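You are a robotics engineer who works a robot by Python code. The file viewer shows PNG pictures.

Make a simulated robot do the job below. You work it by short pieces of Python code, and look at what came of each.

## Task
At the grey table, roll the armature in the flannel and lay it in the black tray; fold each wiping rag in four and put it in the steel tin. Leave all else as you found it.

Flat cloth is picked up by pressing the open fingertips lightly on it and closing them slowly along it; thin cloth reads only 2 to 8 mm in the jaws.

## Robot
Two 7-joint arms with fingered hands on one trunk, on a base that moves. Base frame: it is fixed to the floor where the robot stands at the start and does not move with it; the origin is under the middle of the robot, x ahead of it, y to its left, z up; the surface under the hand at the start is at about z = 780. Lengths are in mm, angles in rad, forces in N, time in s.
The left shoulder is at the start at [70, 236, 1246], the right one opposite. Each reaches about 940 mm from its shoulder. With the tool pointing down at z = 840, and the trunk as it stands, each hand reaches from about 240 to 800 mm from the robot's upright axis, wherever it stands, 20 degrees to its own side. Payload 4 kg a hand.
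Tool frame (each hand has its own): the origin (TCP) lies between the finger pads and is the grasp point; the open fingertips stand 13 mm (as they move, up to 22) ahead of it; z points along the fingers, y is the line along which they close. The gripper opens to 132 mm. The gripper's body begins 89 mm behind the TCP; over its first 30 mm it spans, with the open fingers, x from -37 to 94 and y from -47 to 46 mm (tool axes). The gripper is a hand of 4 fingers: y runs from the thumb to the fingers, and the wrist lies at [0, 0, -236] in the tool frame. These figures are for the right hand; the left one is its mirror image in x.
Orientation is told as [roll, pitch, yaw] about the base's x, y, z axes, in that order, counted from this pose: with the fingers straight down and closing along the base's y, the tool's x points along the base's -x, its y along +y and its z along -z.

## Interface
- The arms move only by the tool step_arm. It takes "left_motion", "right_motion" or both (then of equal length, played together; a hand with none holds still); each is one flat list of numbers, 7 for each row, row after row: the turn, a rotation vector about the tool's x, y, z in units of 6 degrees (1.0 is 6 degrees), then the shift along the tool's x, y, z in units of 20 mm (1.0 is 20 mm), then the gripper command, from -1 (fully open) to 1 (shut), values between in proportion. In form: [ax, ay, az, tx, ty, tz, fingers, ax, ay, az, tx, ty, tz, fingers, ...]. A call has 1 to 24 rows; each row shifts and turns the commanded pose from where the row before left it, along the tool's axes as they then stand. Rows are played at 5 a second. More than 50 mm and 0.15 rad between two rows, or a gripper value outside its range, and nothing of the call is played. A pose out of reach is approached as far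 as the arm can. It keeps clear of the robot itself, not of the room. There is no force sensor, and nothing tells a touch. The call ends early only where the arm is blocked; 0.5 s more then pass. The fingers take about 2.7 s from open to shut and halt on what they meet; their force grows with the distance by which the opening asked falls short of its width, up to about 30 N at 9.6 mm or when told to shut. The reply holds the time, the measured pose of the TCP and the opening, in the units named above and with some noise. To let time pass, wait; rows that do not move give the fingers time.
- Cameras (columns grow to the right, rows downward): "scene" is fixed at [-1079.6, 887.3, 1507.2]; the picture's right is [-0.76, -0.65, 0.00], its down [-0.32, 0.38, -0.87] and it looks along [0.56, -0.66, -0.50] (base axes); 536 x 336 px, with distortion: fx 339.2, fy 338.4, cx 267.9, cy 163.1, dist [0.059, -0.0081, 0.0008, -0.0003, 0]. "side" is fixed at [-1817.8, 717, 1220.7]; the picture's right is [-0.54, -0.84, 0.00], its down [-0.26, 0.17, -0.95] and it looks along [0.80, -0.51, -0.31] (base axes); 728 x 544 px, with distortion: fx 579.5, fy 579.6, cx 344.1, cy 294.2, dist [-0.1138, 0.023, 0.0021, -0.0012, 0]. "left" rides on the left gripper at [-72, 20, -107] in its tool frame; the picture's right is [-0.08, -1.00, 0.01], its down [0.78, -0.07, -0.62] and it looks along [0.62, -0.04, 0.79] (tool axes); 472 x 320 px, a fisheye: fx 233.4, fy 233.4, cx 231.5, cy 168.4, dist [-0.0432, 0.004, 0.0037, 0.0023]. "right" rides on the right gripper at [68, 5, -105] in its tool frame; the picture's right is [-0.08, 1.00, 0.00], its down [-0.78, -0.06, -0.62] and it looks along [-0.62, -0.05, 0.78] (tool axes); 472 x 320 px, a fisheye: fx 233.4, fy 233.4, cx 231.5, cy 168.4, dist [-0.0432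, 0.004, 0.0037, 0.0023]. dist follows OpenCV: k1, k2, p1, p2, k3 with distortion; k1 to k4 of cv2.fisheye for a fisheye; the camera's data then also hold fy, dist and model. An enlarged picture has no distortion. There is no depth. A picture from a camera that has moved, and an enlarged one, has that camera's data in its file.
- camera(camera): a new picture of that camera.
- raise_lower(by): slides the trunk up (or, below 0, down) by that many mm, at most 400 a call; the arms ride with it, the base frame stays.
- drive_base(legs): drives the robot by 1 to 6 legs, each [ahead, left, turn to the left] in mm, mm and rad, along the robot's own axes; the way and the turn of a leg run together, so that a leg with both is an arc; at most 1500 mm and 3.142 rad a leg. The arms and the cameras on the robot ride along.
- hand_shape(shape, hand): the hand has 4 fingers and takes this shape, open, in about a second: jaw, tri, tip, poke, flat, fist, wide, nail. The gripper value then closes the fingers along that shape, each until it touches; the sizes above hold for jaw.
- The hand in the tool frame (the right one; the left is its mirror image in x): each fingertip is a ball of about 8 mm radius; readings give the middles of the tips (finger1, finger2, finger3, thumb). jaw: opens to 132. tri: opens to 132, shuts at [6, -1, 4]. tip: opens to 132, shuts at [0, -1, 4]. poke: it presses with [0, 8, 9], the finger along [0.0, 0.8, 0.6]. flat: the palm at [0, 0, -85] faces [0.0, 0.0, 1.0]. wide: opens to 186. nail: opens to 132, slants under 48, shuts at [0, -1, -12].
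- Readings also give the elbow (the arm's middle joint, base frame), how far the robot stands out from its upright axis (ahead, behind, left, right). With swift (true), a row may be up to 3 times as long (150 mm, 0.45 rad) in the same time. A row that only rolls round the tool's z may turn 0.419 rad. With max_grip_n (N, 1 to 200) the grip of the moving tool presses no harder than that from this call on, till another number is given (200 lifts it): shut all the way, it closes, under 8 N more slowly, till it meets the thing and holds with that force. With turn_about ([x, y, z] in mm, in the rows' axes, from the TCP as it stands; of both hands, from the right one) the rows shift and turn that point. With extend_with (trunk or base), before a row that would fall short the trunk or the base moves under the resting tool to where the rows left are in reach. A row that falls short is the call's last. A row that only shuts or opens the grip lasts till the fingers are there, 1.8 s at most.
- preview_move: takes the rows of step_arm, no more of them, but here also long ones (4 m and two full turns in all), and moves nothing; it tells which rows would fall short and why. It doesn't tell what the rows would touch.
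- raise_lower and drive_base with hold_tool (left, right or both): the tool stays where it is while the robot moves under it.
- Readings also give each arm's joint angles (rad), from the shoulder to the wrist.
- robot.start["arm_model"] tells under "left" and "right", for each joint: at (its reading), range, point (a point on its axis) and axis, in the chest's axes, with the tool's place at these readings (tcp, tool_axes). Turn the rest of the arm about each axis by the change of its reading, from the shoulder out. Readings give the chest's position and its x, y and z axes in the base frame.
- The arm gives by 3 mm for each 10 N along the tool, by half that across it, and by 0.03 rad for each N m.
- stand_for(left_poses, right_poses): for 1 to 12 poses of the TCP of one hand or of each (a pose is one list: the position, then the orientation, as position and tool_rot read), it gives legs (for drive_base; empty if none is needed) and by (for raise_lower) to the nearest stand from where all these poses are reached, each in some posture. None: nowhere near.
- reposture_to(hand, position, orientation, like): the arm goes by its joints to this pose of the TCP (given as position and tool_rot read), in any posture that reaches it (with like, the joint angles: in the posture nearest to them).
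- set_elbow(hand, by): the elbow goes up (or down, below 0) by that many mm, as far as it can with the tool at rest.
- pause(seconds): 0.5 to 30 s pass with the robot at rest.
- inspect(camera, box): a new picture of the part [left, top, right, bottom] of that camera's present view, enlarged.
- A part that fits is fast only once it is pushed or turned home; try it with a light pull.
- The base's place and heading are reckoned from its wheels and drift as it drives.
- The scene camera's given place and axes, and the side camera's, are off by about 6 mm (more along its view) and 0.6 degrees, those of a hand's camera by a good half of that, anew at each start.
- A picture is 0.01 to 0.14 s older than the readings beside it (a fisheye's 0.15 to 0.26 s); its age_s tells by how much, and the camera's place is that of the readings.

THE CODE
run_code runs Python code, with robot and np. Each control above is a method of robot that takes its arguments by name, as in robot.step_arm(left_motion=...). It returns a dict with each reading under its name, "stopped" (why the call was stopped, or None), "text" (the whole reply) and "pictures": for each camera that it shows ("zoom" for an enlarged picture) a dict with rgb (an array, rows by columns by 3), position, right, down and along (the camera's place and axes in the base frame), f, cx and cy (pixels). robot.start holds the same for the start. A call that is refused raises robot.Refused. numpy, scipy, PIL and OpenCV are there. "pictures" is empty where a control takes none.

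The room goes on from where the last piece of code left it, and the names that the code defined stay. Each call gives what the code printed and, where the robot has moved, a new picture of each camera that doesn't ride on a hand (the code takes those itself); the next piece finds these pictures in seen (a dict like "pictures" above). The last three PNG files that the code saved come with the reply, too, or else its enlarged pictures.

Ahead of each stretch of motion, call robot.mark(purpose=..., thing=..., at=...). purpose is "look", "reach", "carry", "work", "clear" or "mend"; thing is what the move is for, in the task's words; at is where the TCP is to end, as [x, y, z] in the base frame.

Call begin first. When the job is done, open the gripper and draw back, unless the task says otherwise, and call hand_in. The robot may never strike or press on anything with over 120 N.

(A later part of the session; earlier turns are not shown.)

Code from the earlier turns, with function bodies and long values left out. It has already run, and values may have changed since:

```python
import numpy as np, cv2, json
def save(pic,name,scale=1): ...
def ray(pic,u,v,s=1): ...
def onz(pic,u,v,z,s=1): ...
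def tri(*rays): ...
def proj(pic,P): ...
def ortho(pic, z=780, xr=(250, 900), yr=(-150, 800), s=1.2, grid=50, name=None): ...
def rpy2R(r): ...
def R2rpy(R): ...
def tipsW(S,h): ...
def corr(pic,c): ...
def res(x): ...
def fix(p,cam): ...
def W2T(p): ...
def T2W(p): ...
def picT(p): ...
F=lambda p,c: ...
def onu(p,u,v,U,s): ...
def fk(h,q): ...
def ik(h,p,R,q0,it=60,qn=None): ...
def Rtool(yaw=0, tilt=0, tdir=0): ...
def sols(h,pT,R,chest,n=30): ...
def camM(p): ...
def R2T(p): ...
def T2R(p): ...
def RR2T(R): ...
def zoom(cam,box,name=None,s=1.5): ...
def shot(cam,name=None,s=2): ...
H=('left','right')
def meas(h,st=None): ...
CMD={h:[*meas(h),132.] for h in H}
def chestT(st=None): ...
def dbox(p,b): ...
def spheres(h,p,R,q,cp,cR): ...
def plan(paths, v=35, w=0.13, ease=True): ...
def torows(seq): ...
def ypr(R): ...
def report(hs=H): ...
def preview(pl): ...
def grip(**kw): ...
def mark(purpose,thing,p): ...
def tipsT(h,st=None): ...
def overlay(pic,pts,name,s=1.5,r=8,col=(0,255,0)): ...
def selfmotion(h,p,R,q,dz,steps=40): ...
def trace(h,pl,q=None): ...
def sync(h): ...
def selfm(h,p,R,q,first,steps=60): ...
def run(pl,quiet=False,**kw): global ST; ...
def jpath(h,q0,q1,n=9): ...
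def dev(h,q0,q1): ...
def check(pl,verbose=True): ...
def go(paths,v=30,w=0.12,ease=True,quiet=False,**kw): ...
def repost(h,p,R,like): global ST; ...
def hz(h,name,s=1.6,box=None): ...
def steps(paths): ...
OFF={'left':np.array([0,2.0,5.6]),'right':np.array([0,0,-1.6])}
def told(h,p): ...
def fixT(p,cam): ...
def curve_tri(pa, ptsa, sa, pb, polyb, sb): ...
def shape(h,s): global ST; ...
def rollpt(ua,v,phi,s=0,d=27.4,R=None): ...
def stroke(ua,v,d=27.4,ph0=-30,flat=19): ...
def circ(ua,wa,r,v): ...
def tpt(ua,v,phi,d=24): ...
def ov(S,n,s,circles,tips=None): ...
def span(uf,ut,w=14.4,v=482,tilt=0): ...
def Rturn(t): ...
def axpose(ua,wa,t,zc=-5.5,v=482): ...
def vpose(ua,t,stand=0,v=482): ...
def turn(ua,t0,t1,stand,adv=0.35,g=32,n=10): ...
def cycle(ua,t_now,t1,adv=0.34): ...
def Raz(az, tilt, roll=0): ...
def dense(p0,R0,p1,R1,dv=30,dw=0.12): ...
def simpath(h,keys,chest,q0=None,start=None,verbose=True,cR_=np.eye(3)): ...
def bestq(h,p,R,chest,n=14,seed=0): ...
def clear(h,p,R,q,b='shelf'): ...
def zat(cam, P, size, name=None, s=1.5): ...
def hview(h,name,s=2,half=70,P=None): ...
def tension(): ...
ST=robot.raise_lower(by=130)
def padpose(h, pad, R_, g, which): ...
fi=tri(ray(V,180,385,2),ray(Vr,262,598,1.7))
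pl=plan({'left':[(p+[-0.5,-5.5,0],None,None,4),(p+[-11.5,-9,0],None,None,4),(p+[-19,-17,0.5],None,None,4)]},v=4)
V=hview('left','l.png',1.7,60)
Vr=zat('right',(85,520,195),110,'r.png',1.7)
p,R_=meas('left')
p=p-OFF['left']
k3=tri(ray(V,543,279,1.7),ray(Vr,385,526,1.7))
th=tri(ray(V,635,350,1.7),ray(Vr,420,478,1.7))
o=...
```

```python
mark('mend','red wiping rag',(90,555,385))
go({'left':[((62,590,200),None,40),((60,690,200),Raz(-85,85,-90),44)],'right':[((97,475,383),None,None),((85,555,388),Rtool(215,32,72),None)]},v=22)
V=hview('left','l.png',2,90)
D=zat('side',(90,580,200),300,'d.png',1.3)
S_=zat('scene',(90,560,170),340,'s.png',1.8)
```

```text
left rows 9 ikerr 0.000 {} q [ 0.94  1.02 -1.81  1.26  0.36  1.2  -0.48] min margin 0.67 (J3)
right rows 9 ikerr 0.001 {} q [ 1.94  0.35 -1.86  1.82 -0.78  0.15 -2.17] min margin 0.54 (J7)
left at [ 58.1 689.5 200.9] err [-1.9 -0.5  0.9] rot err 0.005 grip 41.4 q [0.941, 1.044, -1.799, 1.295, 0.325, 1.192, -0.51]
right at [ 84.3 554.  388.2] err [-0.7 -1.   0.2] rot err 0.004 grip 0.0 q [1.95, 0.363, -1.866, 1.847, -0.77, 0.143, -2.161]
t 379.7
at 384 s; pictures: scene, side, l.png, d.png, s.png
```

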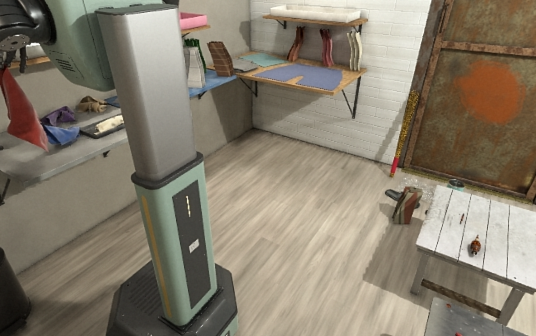

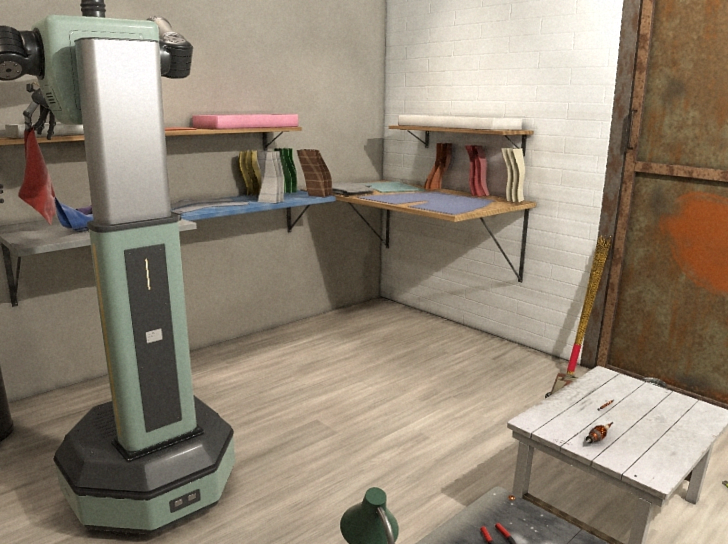

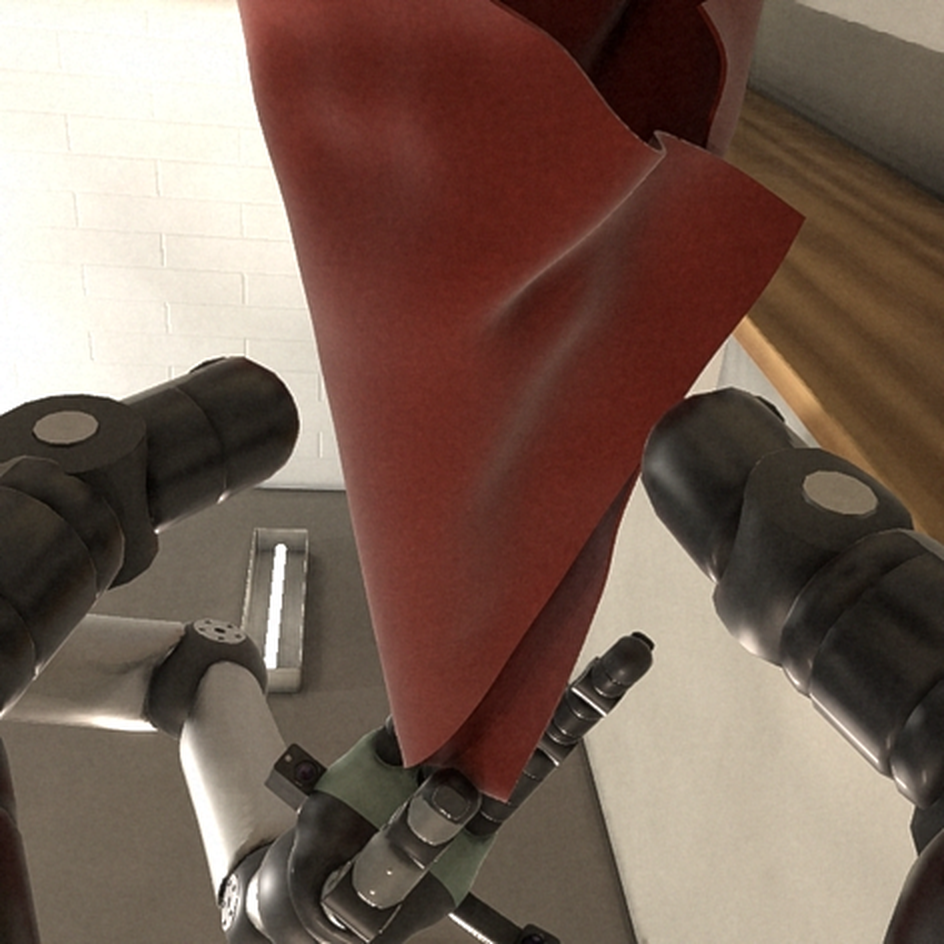

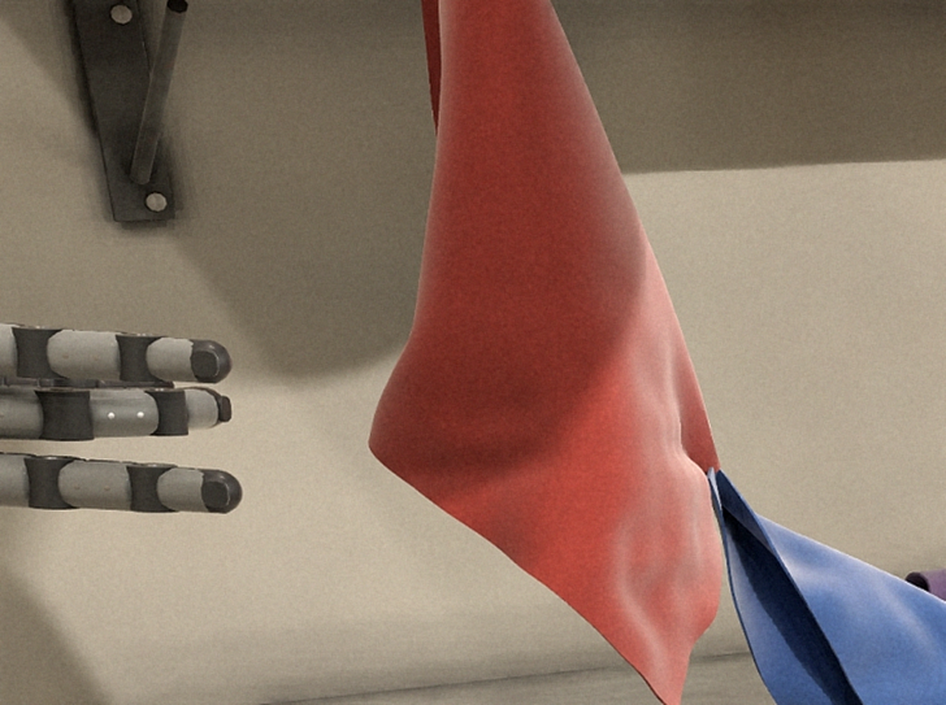

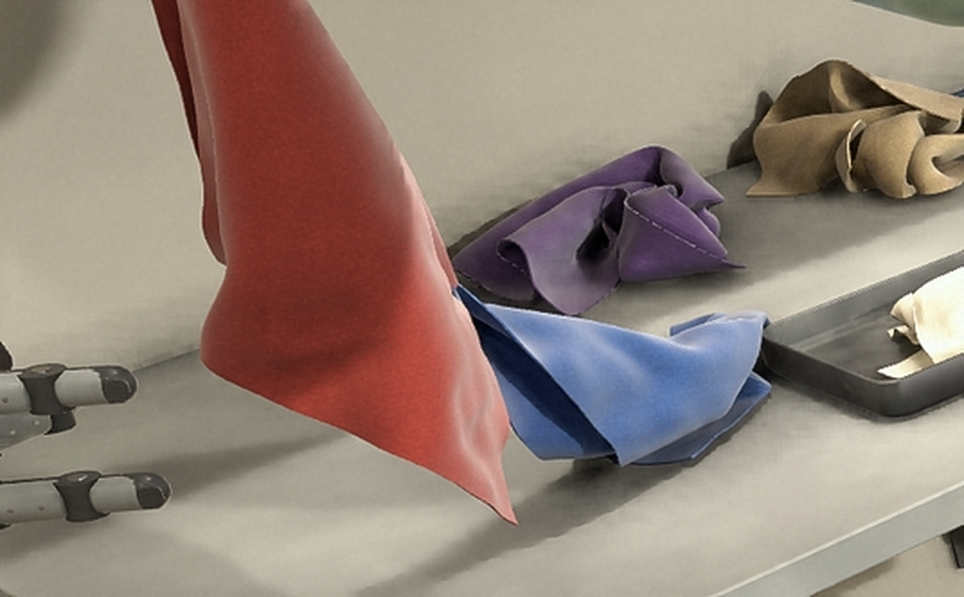

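```python
PL={'right':[((5,510,390),Rtool(228,30,75),None)],'left':[((70,650,197),Raz(-108,84,-90),50)]}
pl=plan(PL,v=18); print(check(pl)); assert check(pl,False)
mark('mend','red wiping rag',(70,650,197)); run(pl)
V=hview('left','l.png',2,90)
D=zat('side',(50,540,200),300,'d.png',1.3)
Vr=zat('right',(60,545,195),200,'r.png',1.7)
```

```text
left rows 7 ikerr 0.001 {} q [ 1.09  0.71 -1.95  0.89  0.23  1.58 -0.55] min margin 0.42 (J6)
right rows 7 ikerr 0.000 {} q [ 2.02  0.49 -1.88  2.13 -0.79  0.1  -2.26] min margin 0.38 (J4)
True
right at [  3.3 509.2 390.1] err [-1.7 -0.8  0.1] rot err 0.002 grip 0.0 q [2.021, 0.504, -1.861, 2.154, -0.801, 0.094, -2.251]
left at [ 68.6 649.7 197.5] err [-1.4 -0.3  0.5] rot err 0.006 grip 48.3 q [1.105, 0.731, -1.97, 0.939, 0.234, 1.557, -0.557]
t 386.1
at 389 s; pictures: scene, side, l.png, d.png, r.png
```

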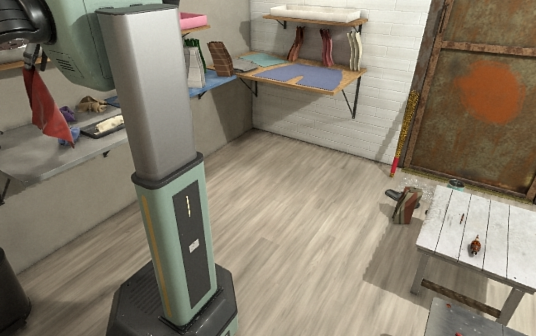

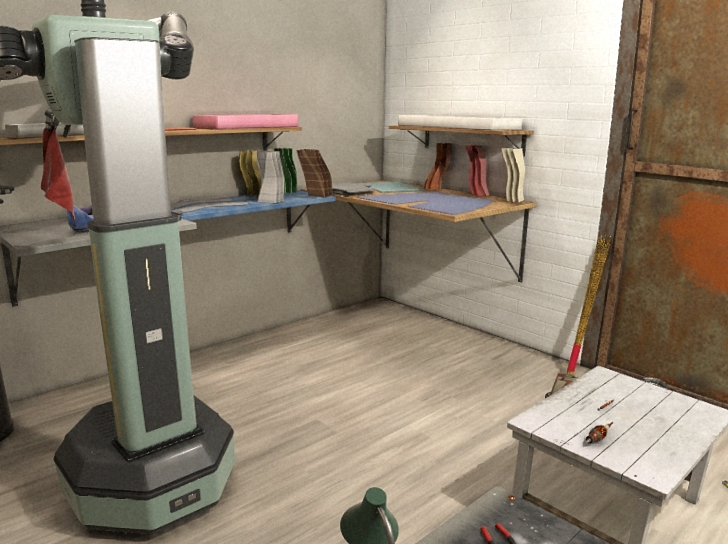

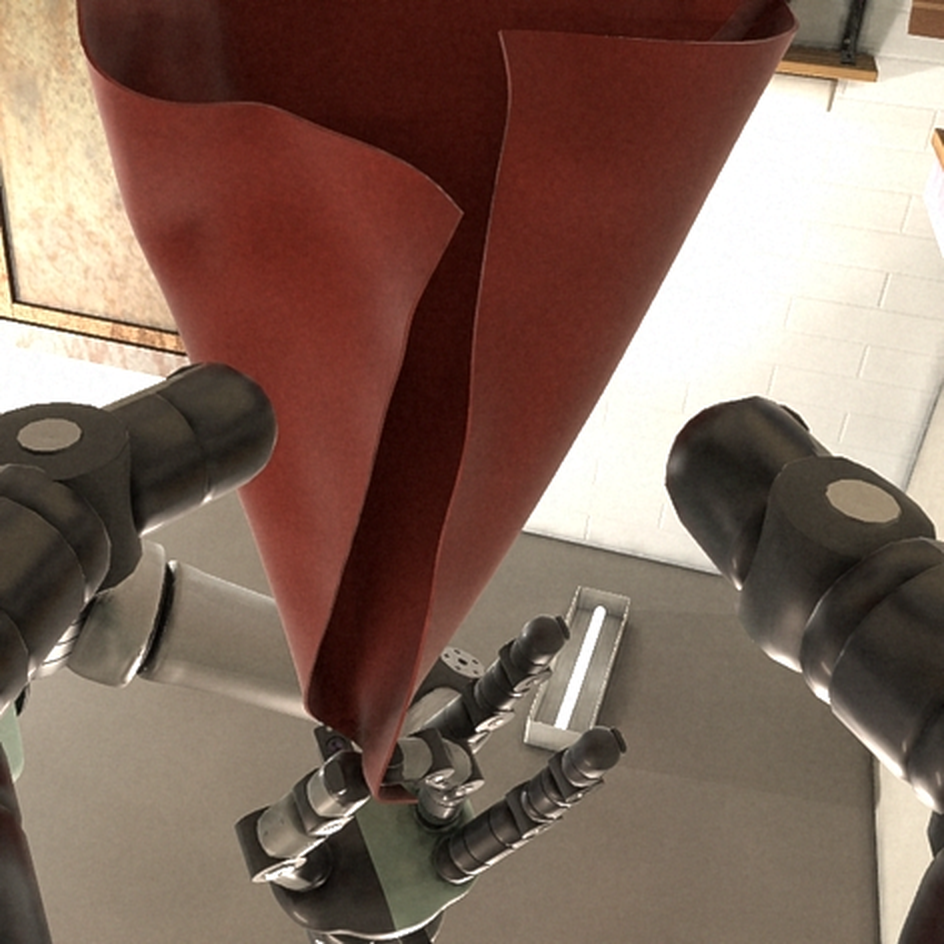

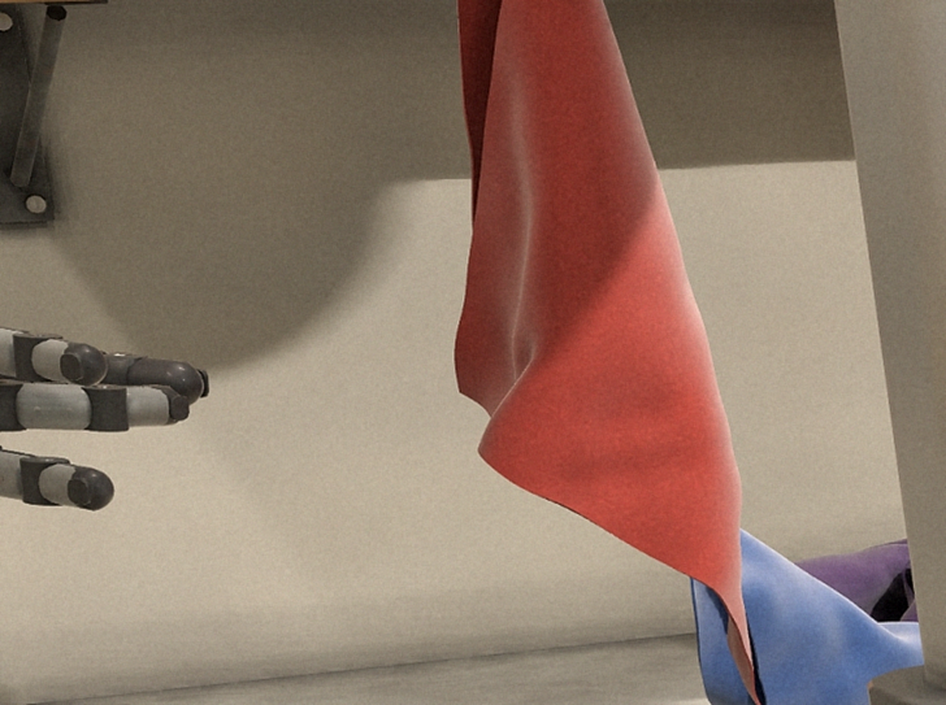

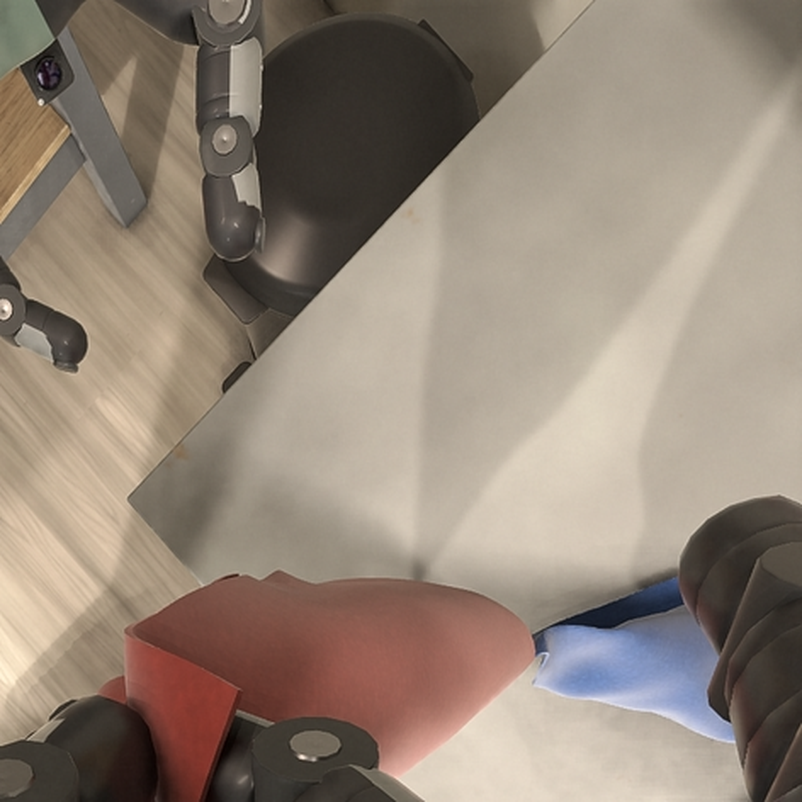

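```python
S_=zat('scene',(40,540,200),200,'s.png',1.8)
k3=tri(ray(V,462,213,2),ray(D,459,391,1.3)); print('K3',k3)
print('side'); _=curve_tri(V,[(440,262),(412,315),(395,380),(370,480)],2,D,[(459,391),(455,350),(464,305),(473,230),(482,130),(500,0)],1.3)
print('bottom'); _=curve_tri(V,[(430,180),(390,153),(330,128),(270,106),(150,98),(95,68)],2,D,[(459,391),(478,403),(492,418),(485,435),(478,452),(495,472),(530,495),(600,528)],1.3)
print('K1',tri(ray(V,499,31,2),ray(Vr,279,571,1.7)))
print(tipsT('left')-OFF['left'])
```

```text
K3 (array([ 37.81, 552.01, 187.29]), [0.9, 0.9])
side
(440, 262) [ 34.2 552.6 196.2] [0.1, 0.1]
(412, 315) [ 28.9 552.3 208.2] [0.0, 0.0]
(395, 380) [ 24.4 547.7 225.3] [0.1, 0.1]
(370, 480) [ 17.4 542.1 254.1] [0.1, 0.1]
bottom
(430, 180) [ 29.2 547.  182.4] [0.0, 0.0]
(390, 153) [ 20.3 545.9 178.7] [0.0, 0.0]
(330, 128) [  9.8 551.4 174.5] [0.0, 0.0]
(270, 106) [ -0.4 556.2 171.2] [0.0, 0.0]
(150, 98) [-22.2 562.4 171.7] [0.1, 0.1]
(95, 68) [-33.8 562.2 167.8] [0.1, 0.1]
K1 (array([ 37.75, 545.46, 155.05]), [2.3, 2.3])
[[-23.07 691.18 169.29]
 [ 35.83 652.09 191.4 ]
 [-24.59 687.01 215.38]
 [ 99.78 634.05 191.74]]
at 389 s; pictures: s.png
```

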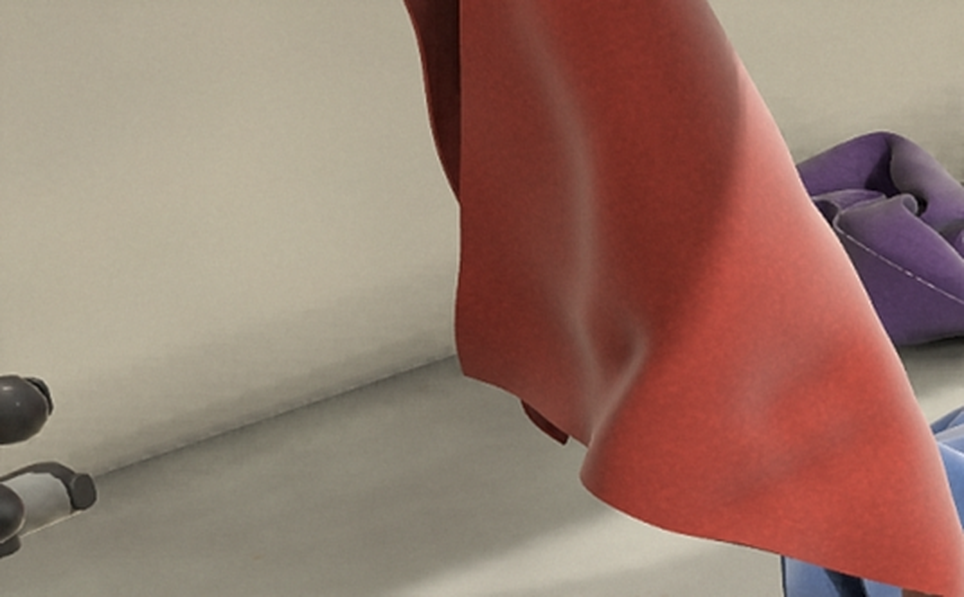

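```python
Rk=Raz(-124,80,-90)
T_=[((66,585,197),60,20),((50,548,196),60,12),((47,520,196),60,8),((30,521,196),48,6)]
pl=plan({'left':[(padpose('left',p,Rk,g,-1),Rk,g,v_) for p,g,v_ in T_]},v=16); print(check(pl)); preview(pl)
```

```text
left rows 13 ikerr 0.001 {} q [ 1.31  0.56 -2.28  1.16  0.3   1.42 -0.56] min margin 0.29 (J3)
True
every row is in reach
at 389 s; pictures: scene, side
```

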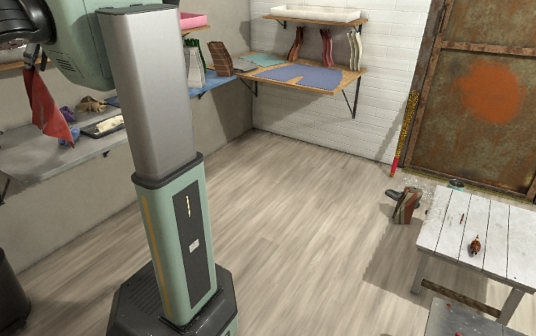

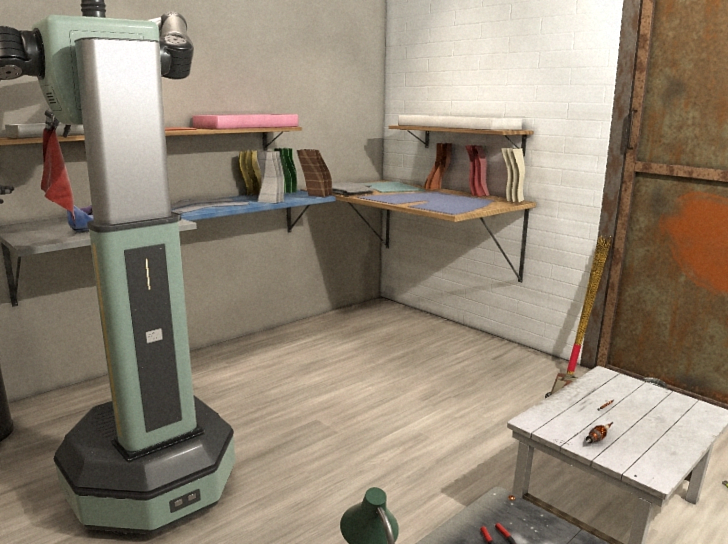

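```python
mark('reach','red wiping rag',pl['left'][-1][0]); run(pl)
print(tipsT('left')-OFF['left'])
V=hview('left','l.png',1.8,70)
Vr=zat('right',(25,540,195),130,'r.png',1.7)
S_=zat('scene',(30,540,200),200,'s.png',1.6)
```

```text
left at [  4.9 545.1 201.9] err [-1.9 -0.6  0.5] rot err 0.006 grip 48.9 q [1.33, 0.574, -2.304, 1.199, 0.3, 1.391, -0.562]
t 392.3
[[-70.95 609.45 176.23]
 [-24.39 557.36 195.27]
 [-75.68 606.39 220.92]
 [ 31.39 521.87 195.19]]
at 392 s; pictures: scene, side, l.png, r.png, s.png
```

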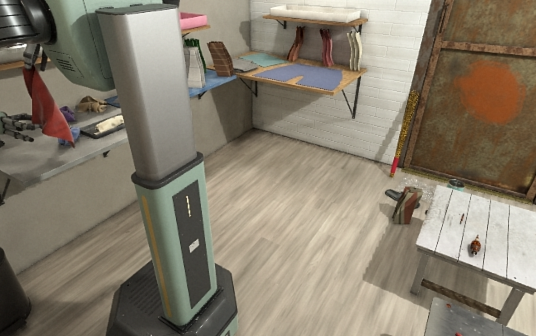

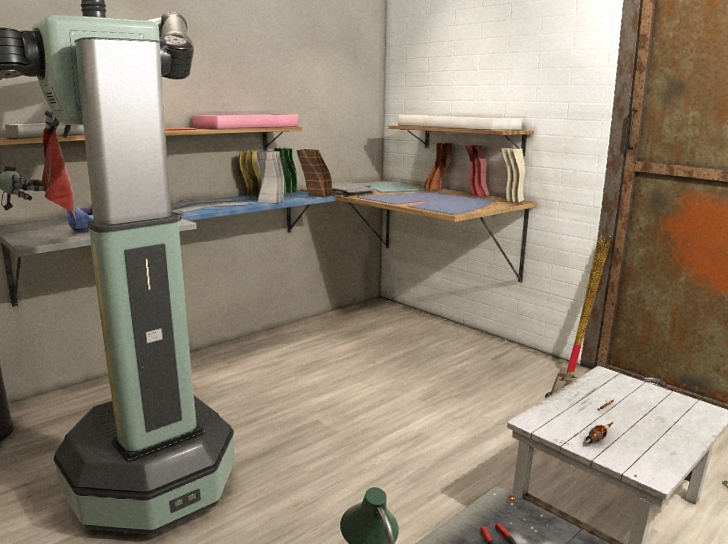

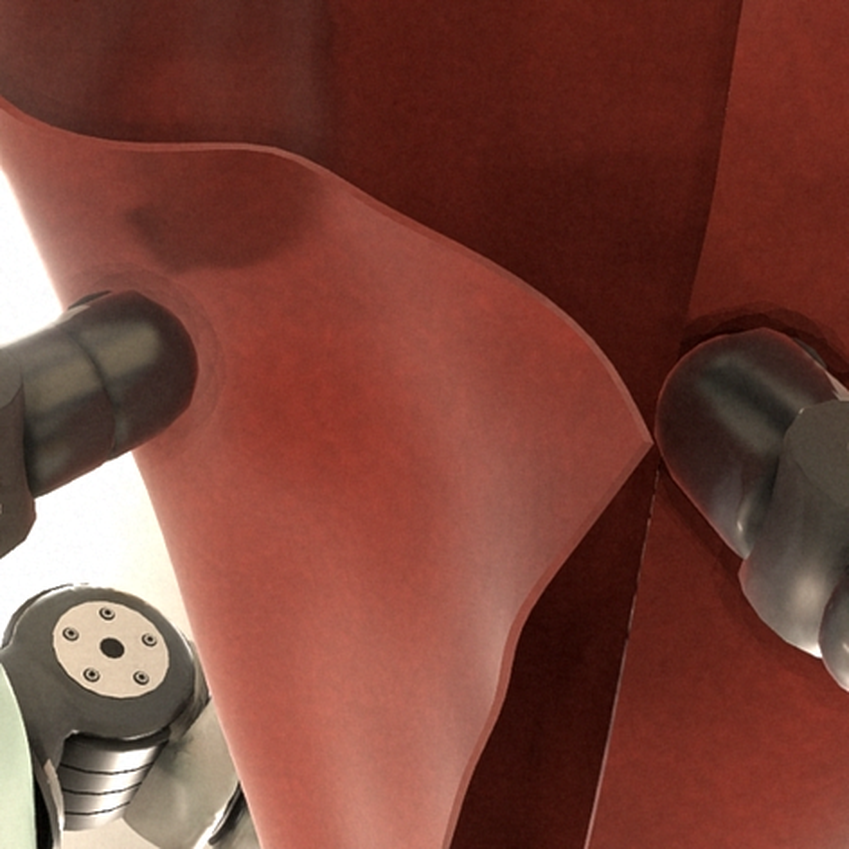

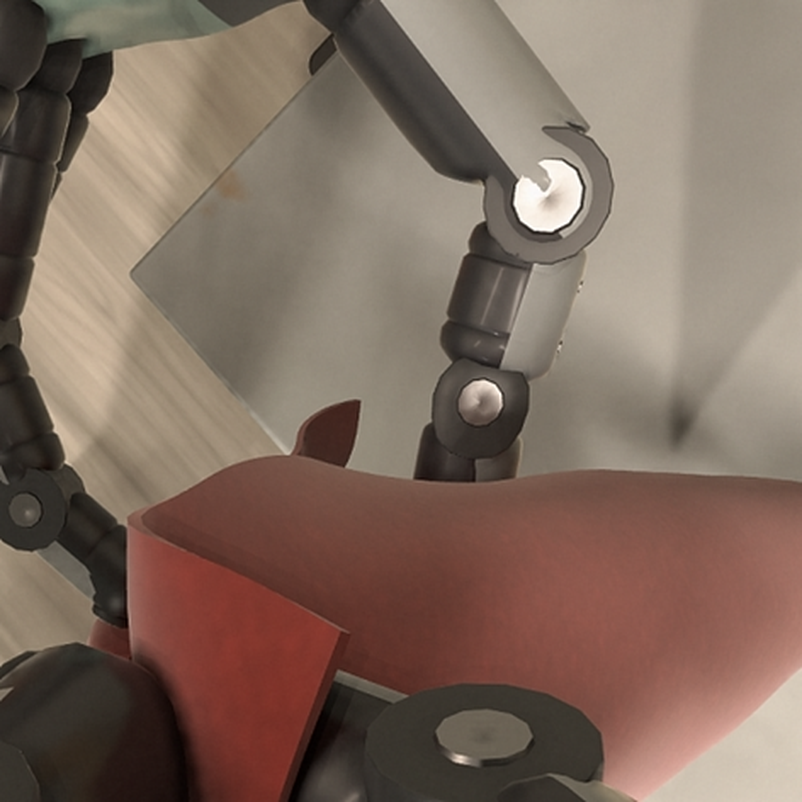

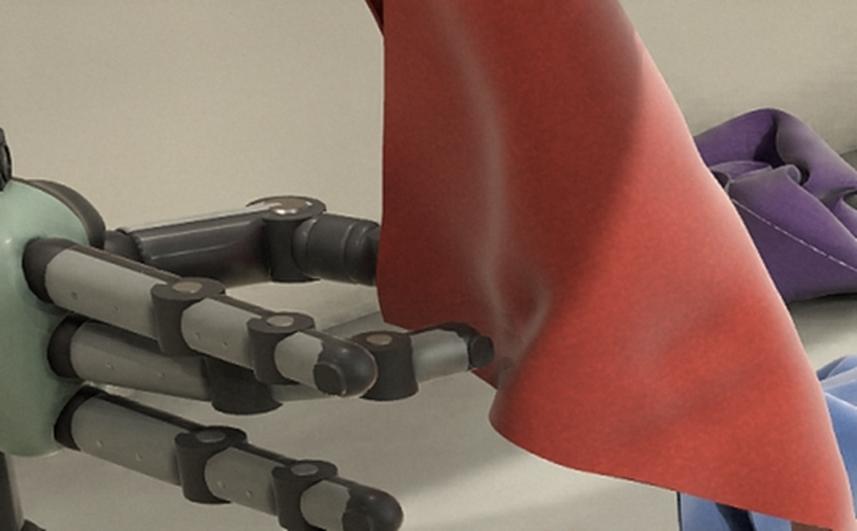

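```python
p,R_=meas('left'); p=p-OFF['left']
k3=tri(ray(V,652,442,1.8),ray(Vr,359,401,1.7)); print(k3,(R_.T@(k3[0]-p)).round(1))
o=curve_tri(V,[(590,520),(530,605),(505,690)],1.8,Vr,[(359,401),(335,404),(312,415),(299,435),(296,455)],1.7)
o2=curve_tri(V,[(620,380),(575,320)],1.8,Vr,[(359,401),(356,435),(347,465),(335,495)],1.7)
print([ (R_.T@(x[0]-p)).round(1) for x in o+o2])
```

```text
(array([ 29.52, 549.79, 186.45]), [0.4, 0.4]) [-13.1 -16.7 -17.2]
(590, 520) [ 26.3 551.  194.3] [0.0, 0.0]
(530, 605) [ 22.2 551.  204.4] [0.0, 0.0]
(505, 690) [ 20.  548.4 216. ] [0.0, 0.0]
(620, 380) [ 25.3 546.9 183.2] [0.0, 0.0]
(575, 320) [ 19.  543.3 180.5] [0.0, 0.0]
[array([ -5.3, -13.3, -17.8]), array([  5. ,  -9.9, -17.4]), array([ 17.1,  -9.6, -16.1]), array([-15.5, -14.8, -11.9]), array([-17. , -11.5,  -5.1])]
at 392 s; pictures: none, as the robot has not moved
```

```python
p=CMD['left'][0].copy(); Rk=CMD['left'][1]; dl=Rk@np.array([-2,-5,-5.])
pl=steps({'left':[(p+dl*f,None,g) for f,g in ((0.25,38),(0.5,28),(0.75,18),(1,8),(1,0),(1,0))]}); run(pl,max_grip_n=16); print(ST['left_fingertips'])
V=hview('left','l.png',1.8,70)
Vr=zat('right',(25,540,195),130,'r.png',1.7)
```

```text
left at [ 11.5 546.  200.5] err [-2.4 -1.3  0.2] rot err 0.005 grip 0.0 q [1.316, 0.564, -2.286, 1.162, 0.297, 1.412, -0.557]
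t 394.5
[[-22.0, 100.0, -9.0], [0.1, 9.8, 7.0], [23.0, 102.6, -11.4], [-0.5, -8.0, 5.6]]
at 395 s; pictures: scene, side, l.png, r.png
```

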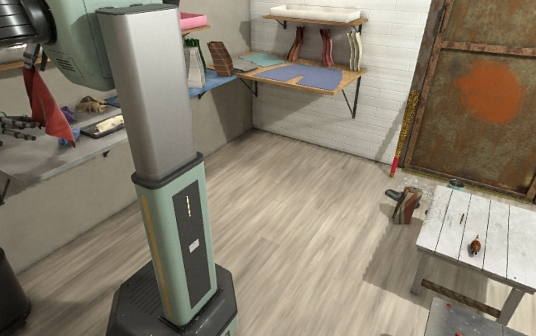

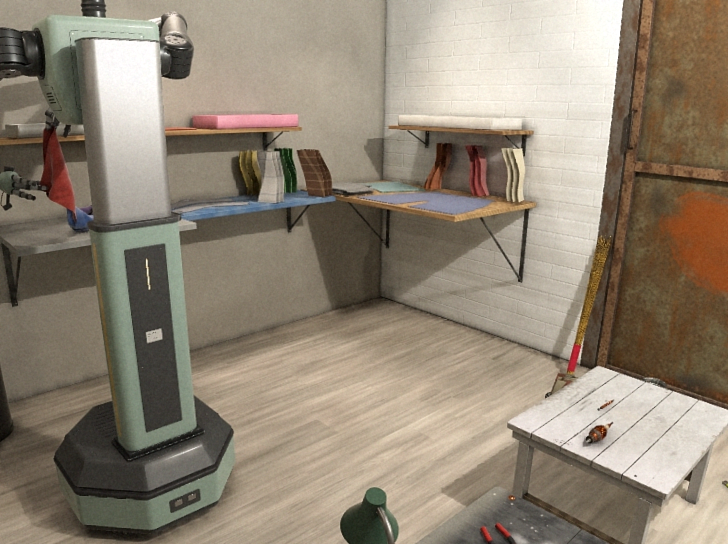

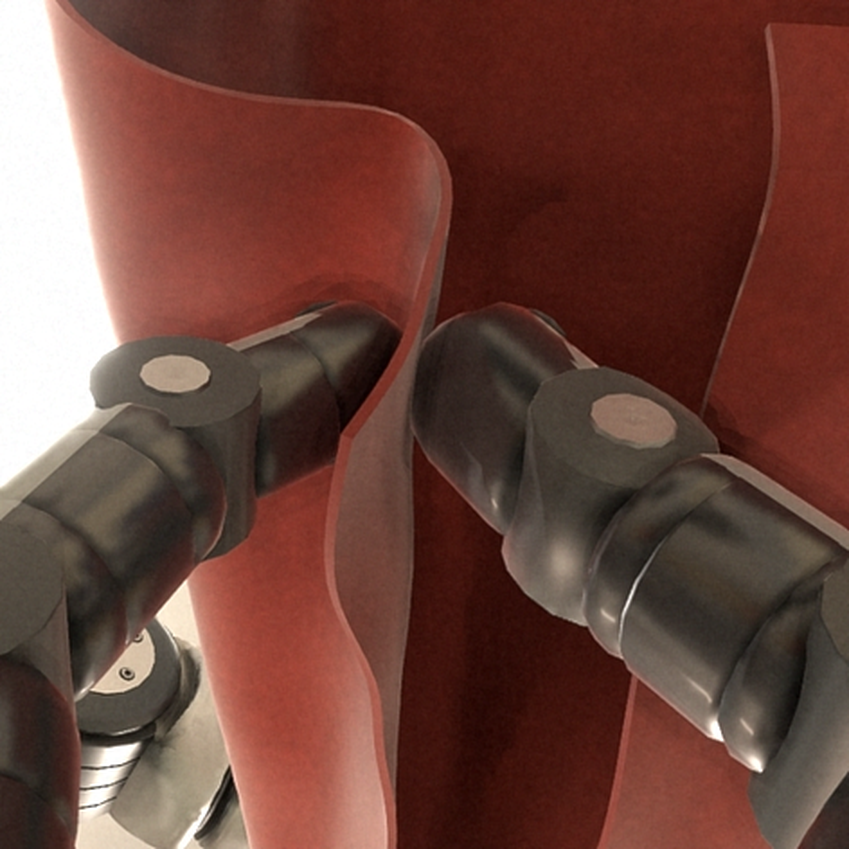

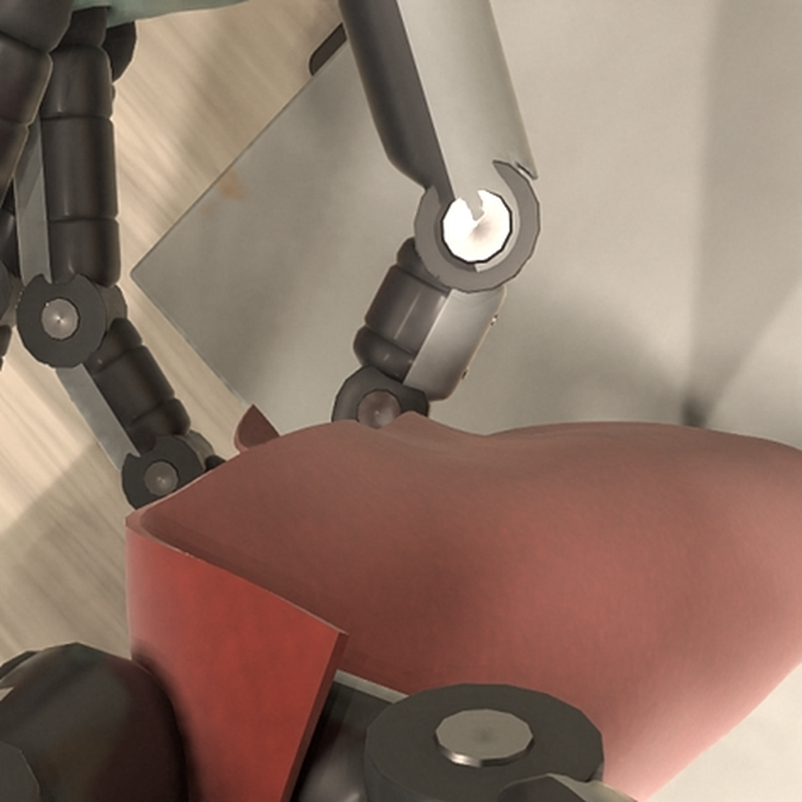

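```python
mark('work','red wiping rag',(70,690,345))
PL={'left':[(None,None,0),((38,630,240),Rtool(75,52,-105),0),((70,688,350),Rtool(90,18,-80),0)],
    'right':[(None,None,0),((38,508,372),Rtool(160,26,75),0),((70,500,343),Rtool(90,18,80),0)]}
pl=plan(PL,v=25,w=0.14); print(max(np.linalg.norm(a[0]-b[0]) for a,b in zip(pl['left'],pl['right'])))
pl={h:[s[0],s[0]]+s for h,s in pl.items()}
assert check(pl); run(pl); print(ST['left_fingertips'],ST['right_fingertips'])
D=zat('side',(70,560,200),480,'d.png',1.3)
S_=zat('scene',(70,540,170),480,'s.png',2)
```

```text
193.54413321326
left rows 26 ikerr 0.001 {} q [ 2.36  0.8  -2.53  1.96 -0.75  0.47 -0.45] min margin 0.02 (J3)
right rows 26 ikerr 0.001 {} q [ 1.79  0.34 -1.71  1.74 -1.15  0.18 -0.11] min margin 0.31 (J5)
left at [ 68.1 687.2 350.5] err [-1.9 -0.8  0.5] rot err 0.004 grip 0.0 q [2.145, 0.939, -2.162, 1.953, -1.038, 0.384, -0.529]
right at [ 69.2 498.8 343.6] err [-0.8 -1.2  0.6] rot err 0.003 grip 0.0 q [1.792, 0.351, -1.71, 1.768, -1.148, 0.178, -0.101]
t 402.3
[[-23.3, 77.9, 4.2], [-0.3, 7.5, 5.9], [23.4, 76.5, 3.9], [-0.4, -8.3, 5.2]] [[23.1, 79.0, 3.5], [0.1, 6.3, 6.8], [-23.7, 77.8, 3.8], [0.4, -5.8, 2.5]]
at 405 s; pictures: scene, side, d.png, s.png
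```

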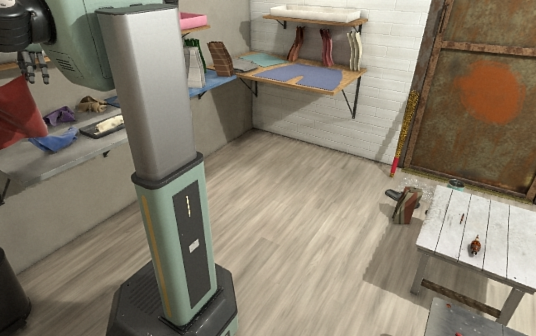

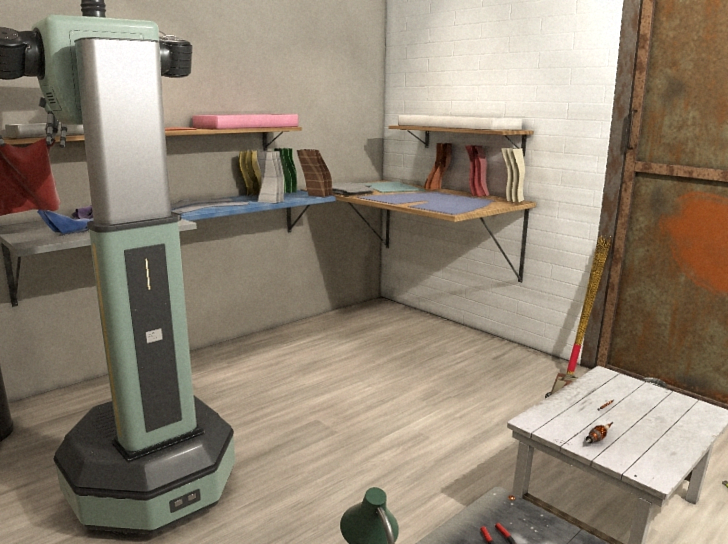

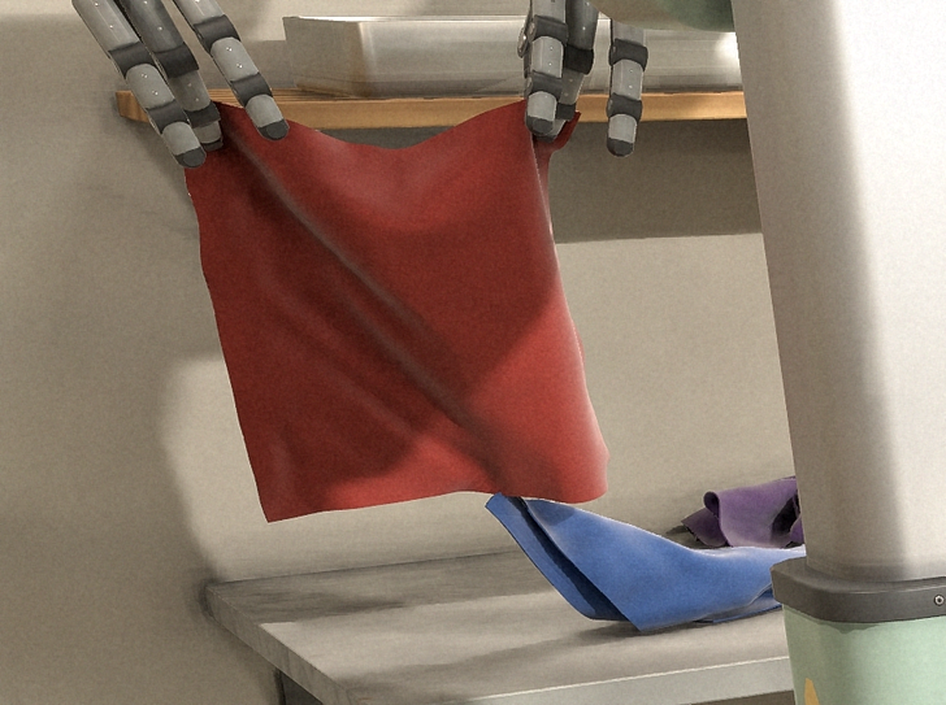

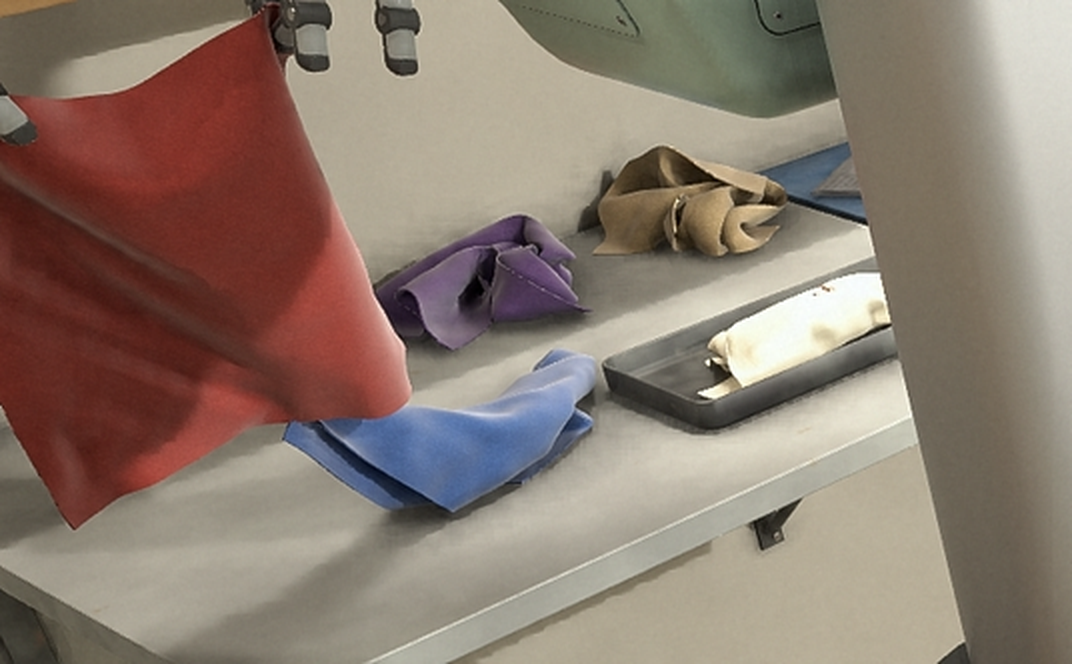

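```python
Lf=shot('left','l.png',2); Rf=shot('right','r.png',2)
print('K2',tri(ray(D,268,521,1.3),ray(S_,75,528,2)))
print('link',tri(ray(D,500,493,1.3),ray(S_,293,423,2)))
print('top'); o=curve_tri(D,[(300,125),(340,142),(385,149),(430,138),(480,115),(520,101)],1.3,S_,[(0,95),(60,98),(130,90),(170,68),(220,35),(268,8)],2)
V=hview('right','z.png',1.6,70)
```

```text
K2 (array([ 62.72, 692.09, 112.56]), [0.3, 0.3])
link (array([104.13, 554.43, 108.73]), [1.3, 1.3])
top
(300, 125) [ 49.4 639.4 345.1] [0.0, 0.0]
(340, 142) [ 70.1 615.9 333.6] [0.0, 0.0]
(385, 149) [ 76.9 590.9 328.4] [0.1, 0.1]
(430, 138) [ 67.3 567.2 334.5] [0.1, 0.1]
(480, 115) [ 58.9 539.1 347.7] [0.2, 0.2]
(520, 101) [ 55.9 515.9 355.6] [0.2, 0.2]
at 405 s; pictures: l.png, r.png, z.png
```

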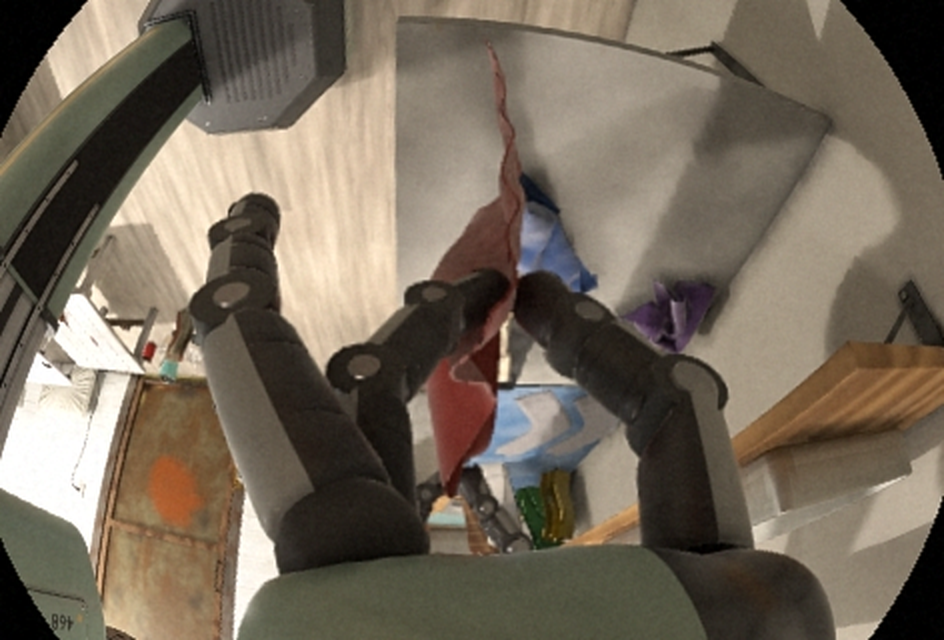

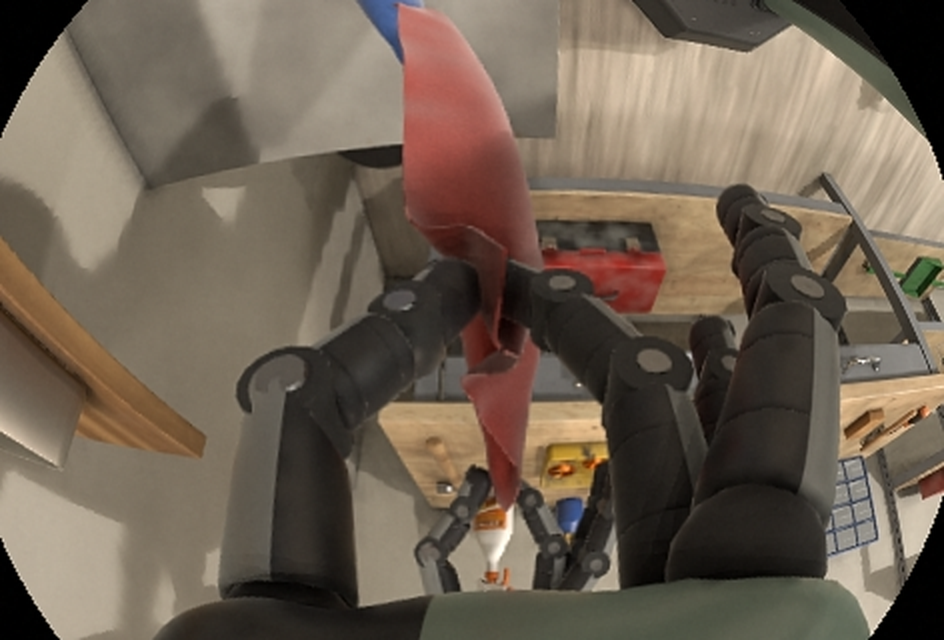

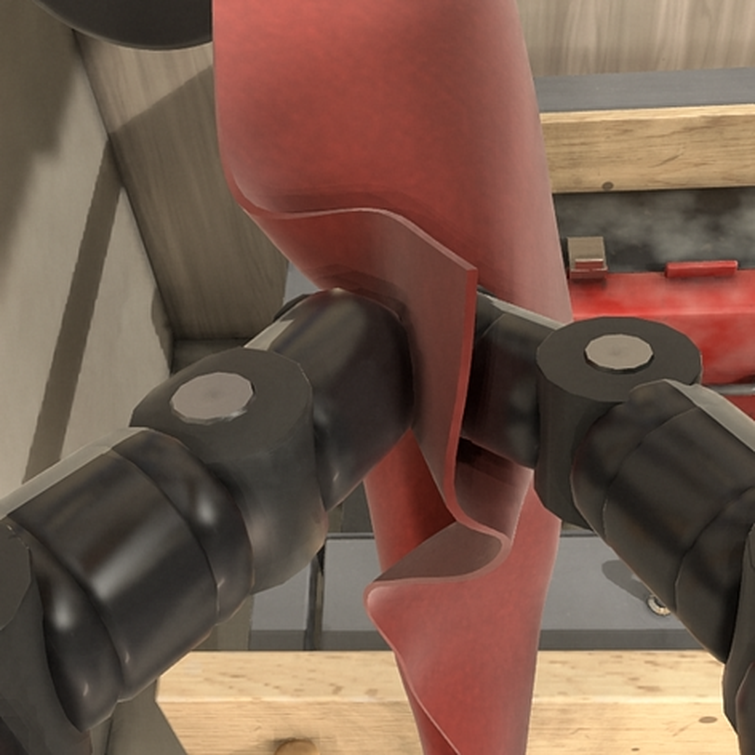

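```python
def two(u,w,vl,vr,tilt_in=5,tilt_u=0,sp=None,g=None):
    out={}
    for h,v_,sg in (('left',vl,-1),('right',vr,1)):
        tx,ty=tilt_u,sg*tilt_in; R_=Rtool(90,np.hypot(tx,ty),np.degrees(np.arctan2(ty,tx)))
        out[h]=(padpose(h,(u,v_,w),R_,-18,1),R_,g,sp)
    return out
def path2(ws): return {h:[w_[h] for w_ in ws] for h in H}
# pad positions
VL,VR=686,475
ws=[two(140,335,VL,VR,8,8),two(190,320,VL,VR,6,14),two(170,250,VL,VR,6,10),two(110,185,VL,VR,6,5),two(30,125,VL,VR,6,3,sp=16)]
pl=plan(path2(ws),v=22); print([round(np.linalg.norm(a[0]-b[0])) for a,b in zip(pl['left'],pl['right'])]); print(check(pl)); preview(pl)
```

```text
[188, 193, 204, 212, 215, 215, 214, 214, 214, 214, 214, 214, 214, 214, 214, 214, 214, 214, 214, 214, 214, 214]
left rows 21 ikerr 0.001 {} q [ 1.73  0.74 -2.32  1.88 -0.8  -0.07 -0.51] min margin 0.24 (J3)
right rows 21 ikerr 0.001 {} q [ 1.5   0.18 -1.99  1.62 -1.03 -0.13 -0.14] min margin 0.25 (J5)
True
every row is in reach
at 405 s; pictures: scene, side
```

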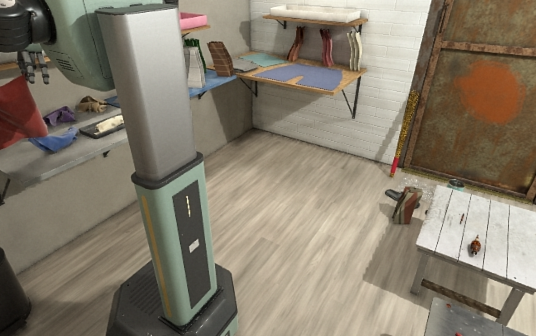

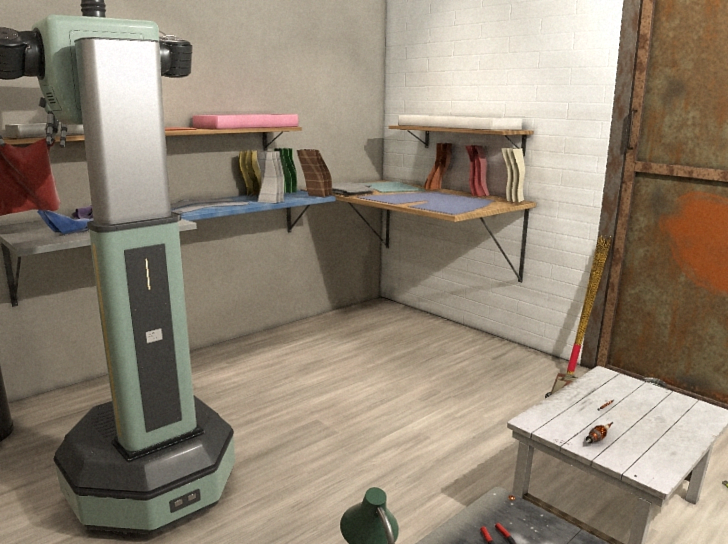

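```python
mark('work','red wiping rag',ws[-1]['left'][0])
pl=plan(path2(ws[:2]),v=22); assert check(pl,False); run(pl); print(ST['left_fingertips'],ST['right_fingertips'])
D=zat('side',(150,560,180),480,'d.png',1.3)
S_=zat('scene',(150,540,150),480,'s.png',2)
Rf=shot('right','r.png',1.6)
```

```text
left at [189.1 688.2 329.2] err [-2.  -1.2  0.6] rot err 0.006 grip 0.0 q [2.051, 0.663, -2.197, 1.665, -0.984, 0.194, -0.569]
right at [188.3 474.4 321.4] err [-1.5 -0.8 -0.2] rot err 0.004 grip 0.0 q [1.834, 0.152, -1.887, 1.389, -1.164, 0.106, -0.304]
t 406.4
[[-23.3, 77.9, 4.2], [-0.3, 7.5, 5.9], [23.4, 76.5, 3.9], [-0.4, -8.3, 5.2]] [[23.1, 79.0, 3.5], [0.1, 6.3, 6.8], [-23.7, 77.8, 3.8], [0.4, -5.8, 2.5]]
at 410 s; pictures: scene, side, d.png, s.png, r.png
```

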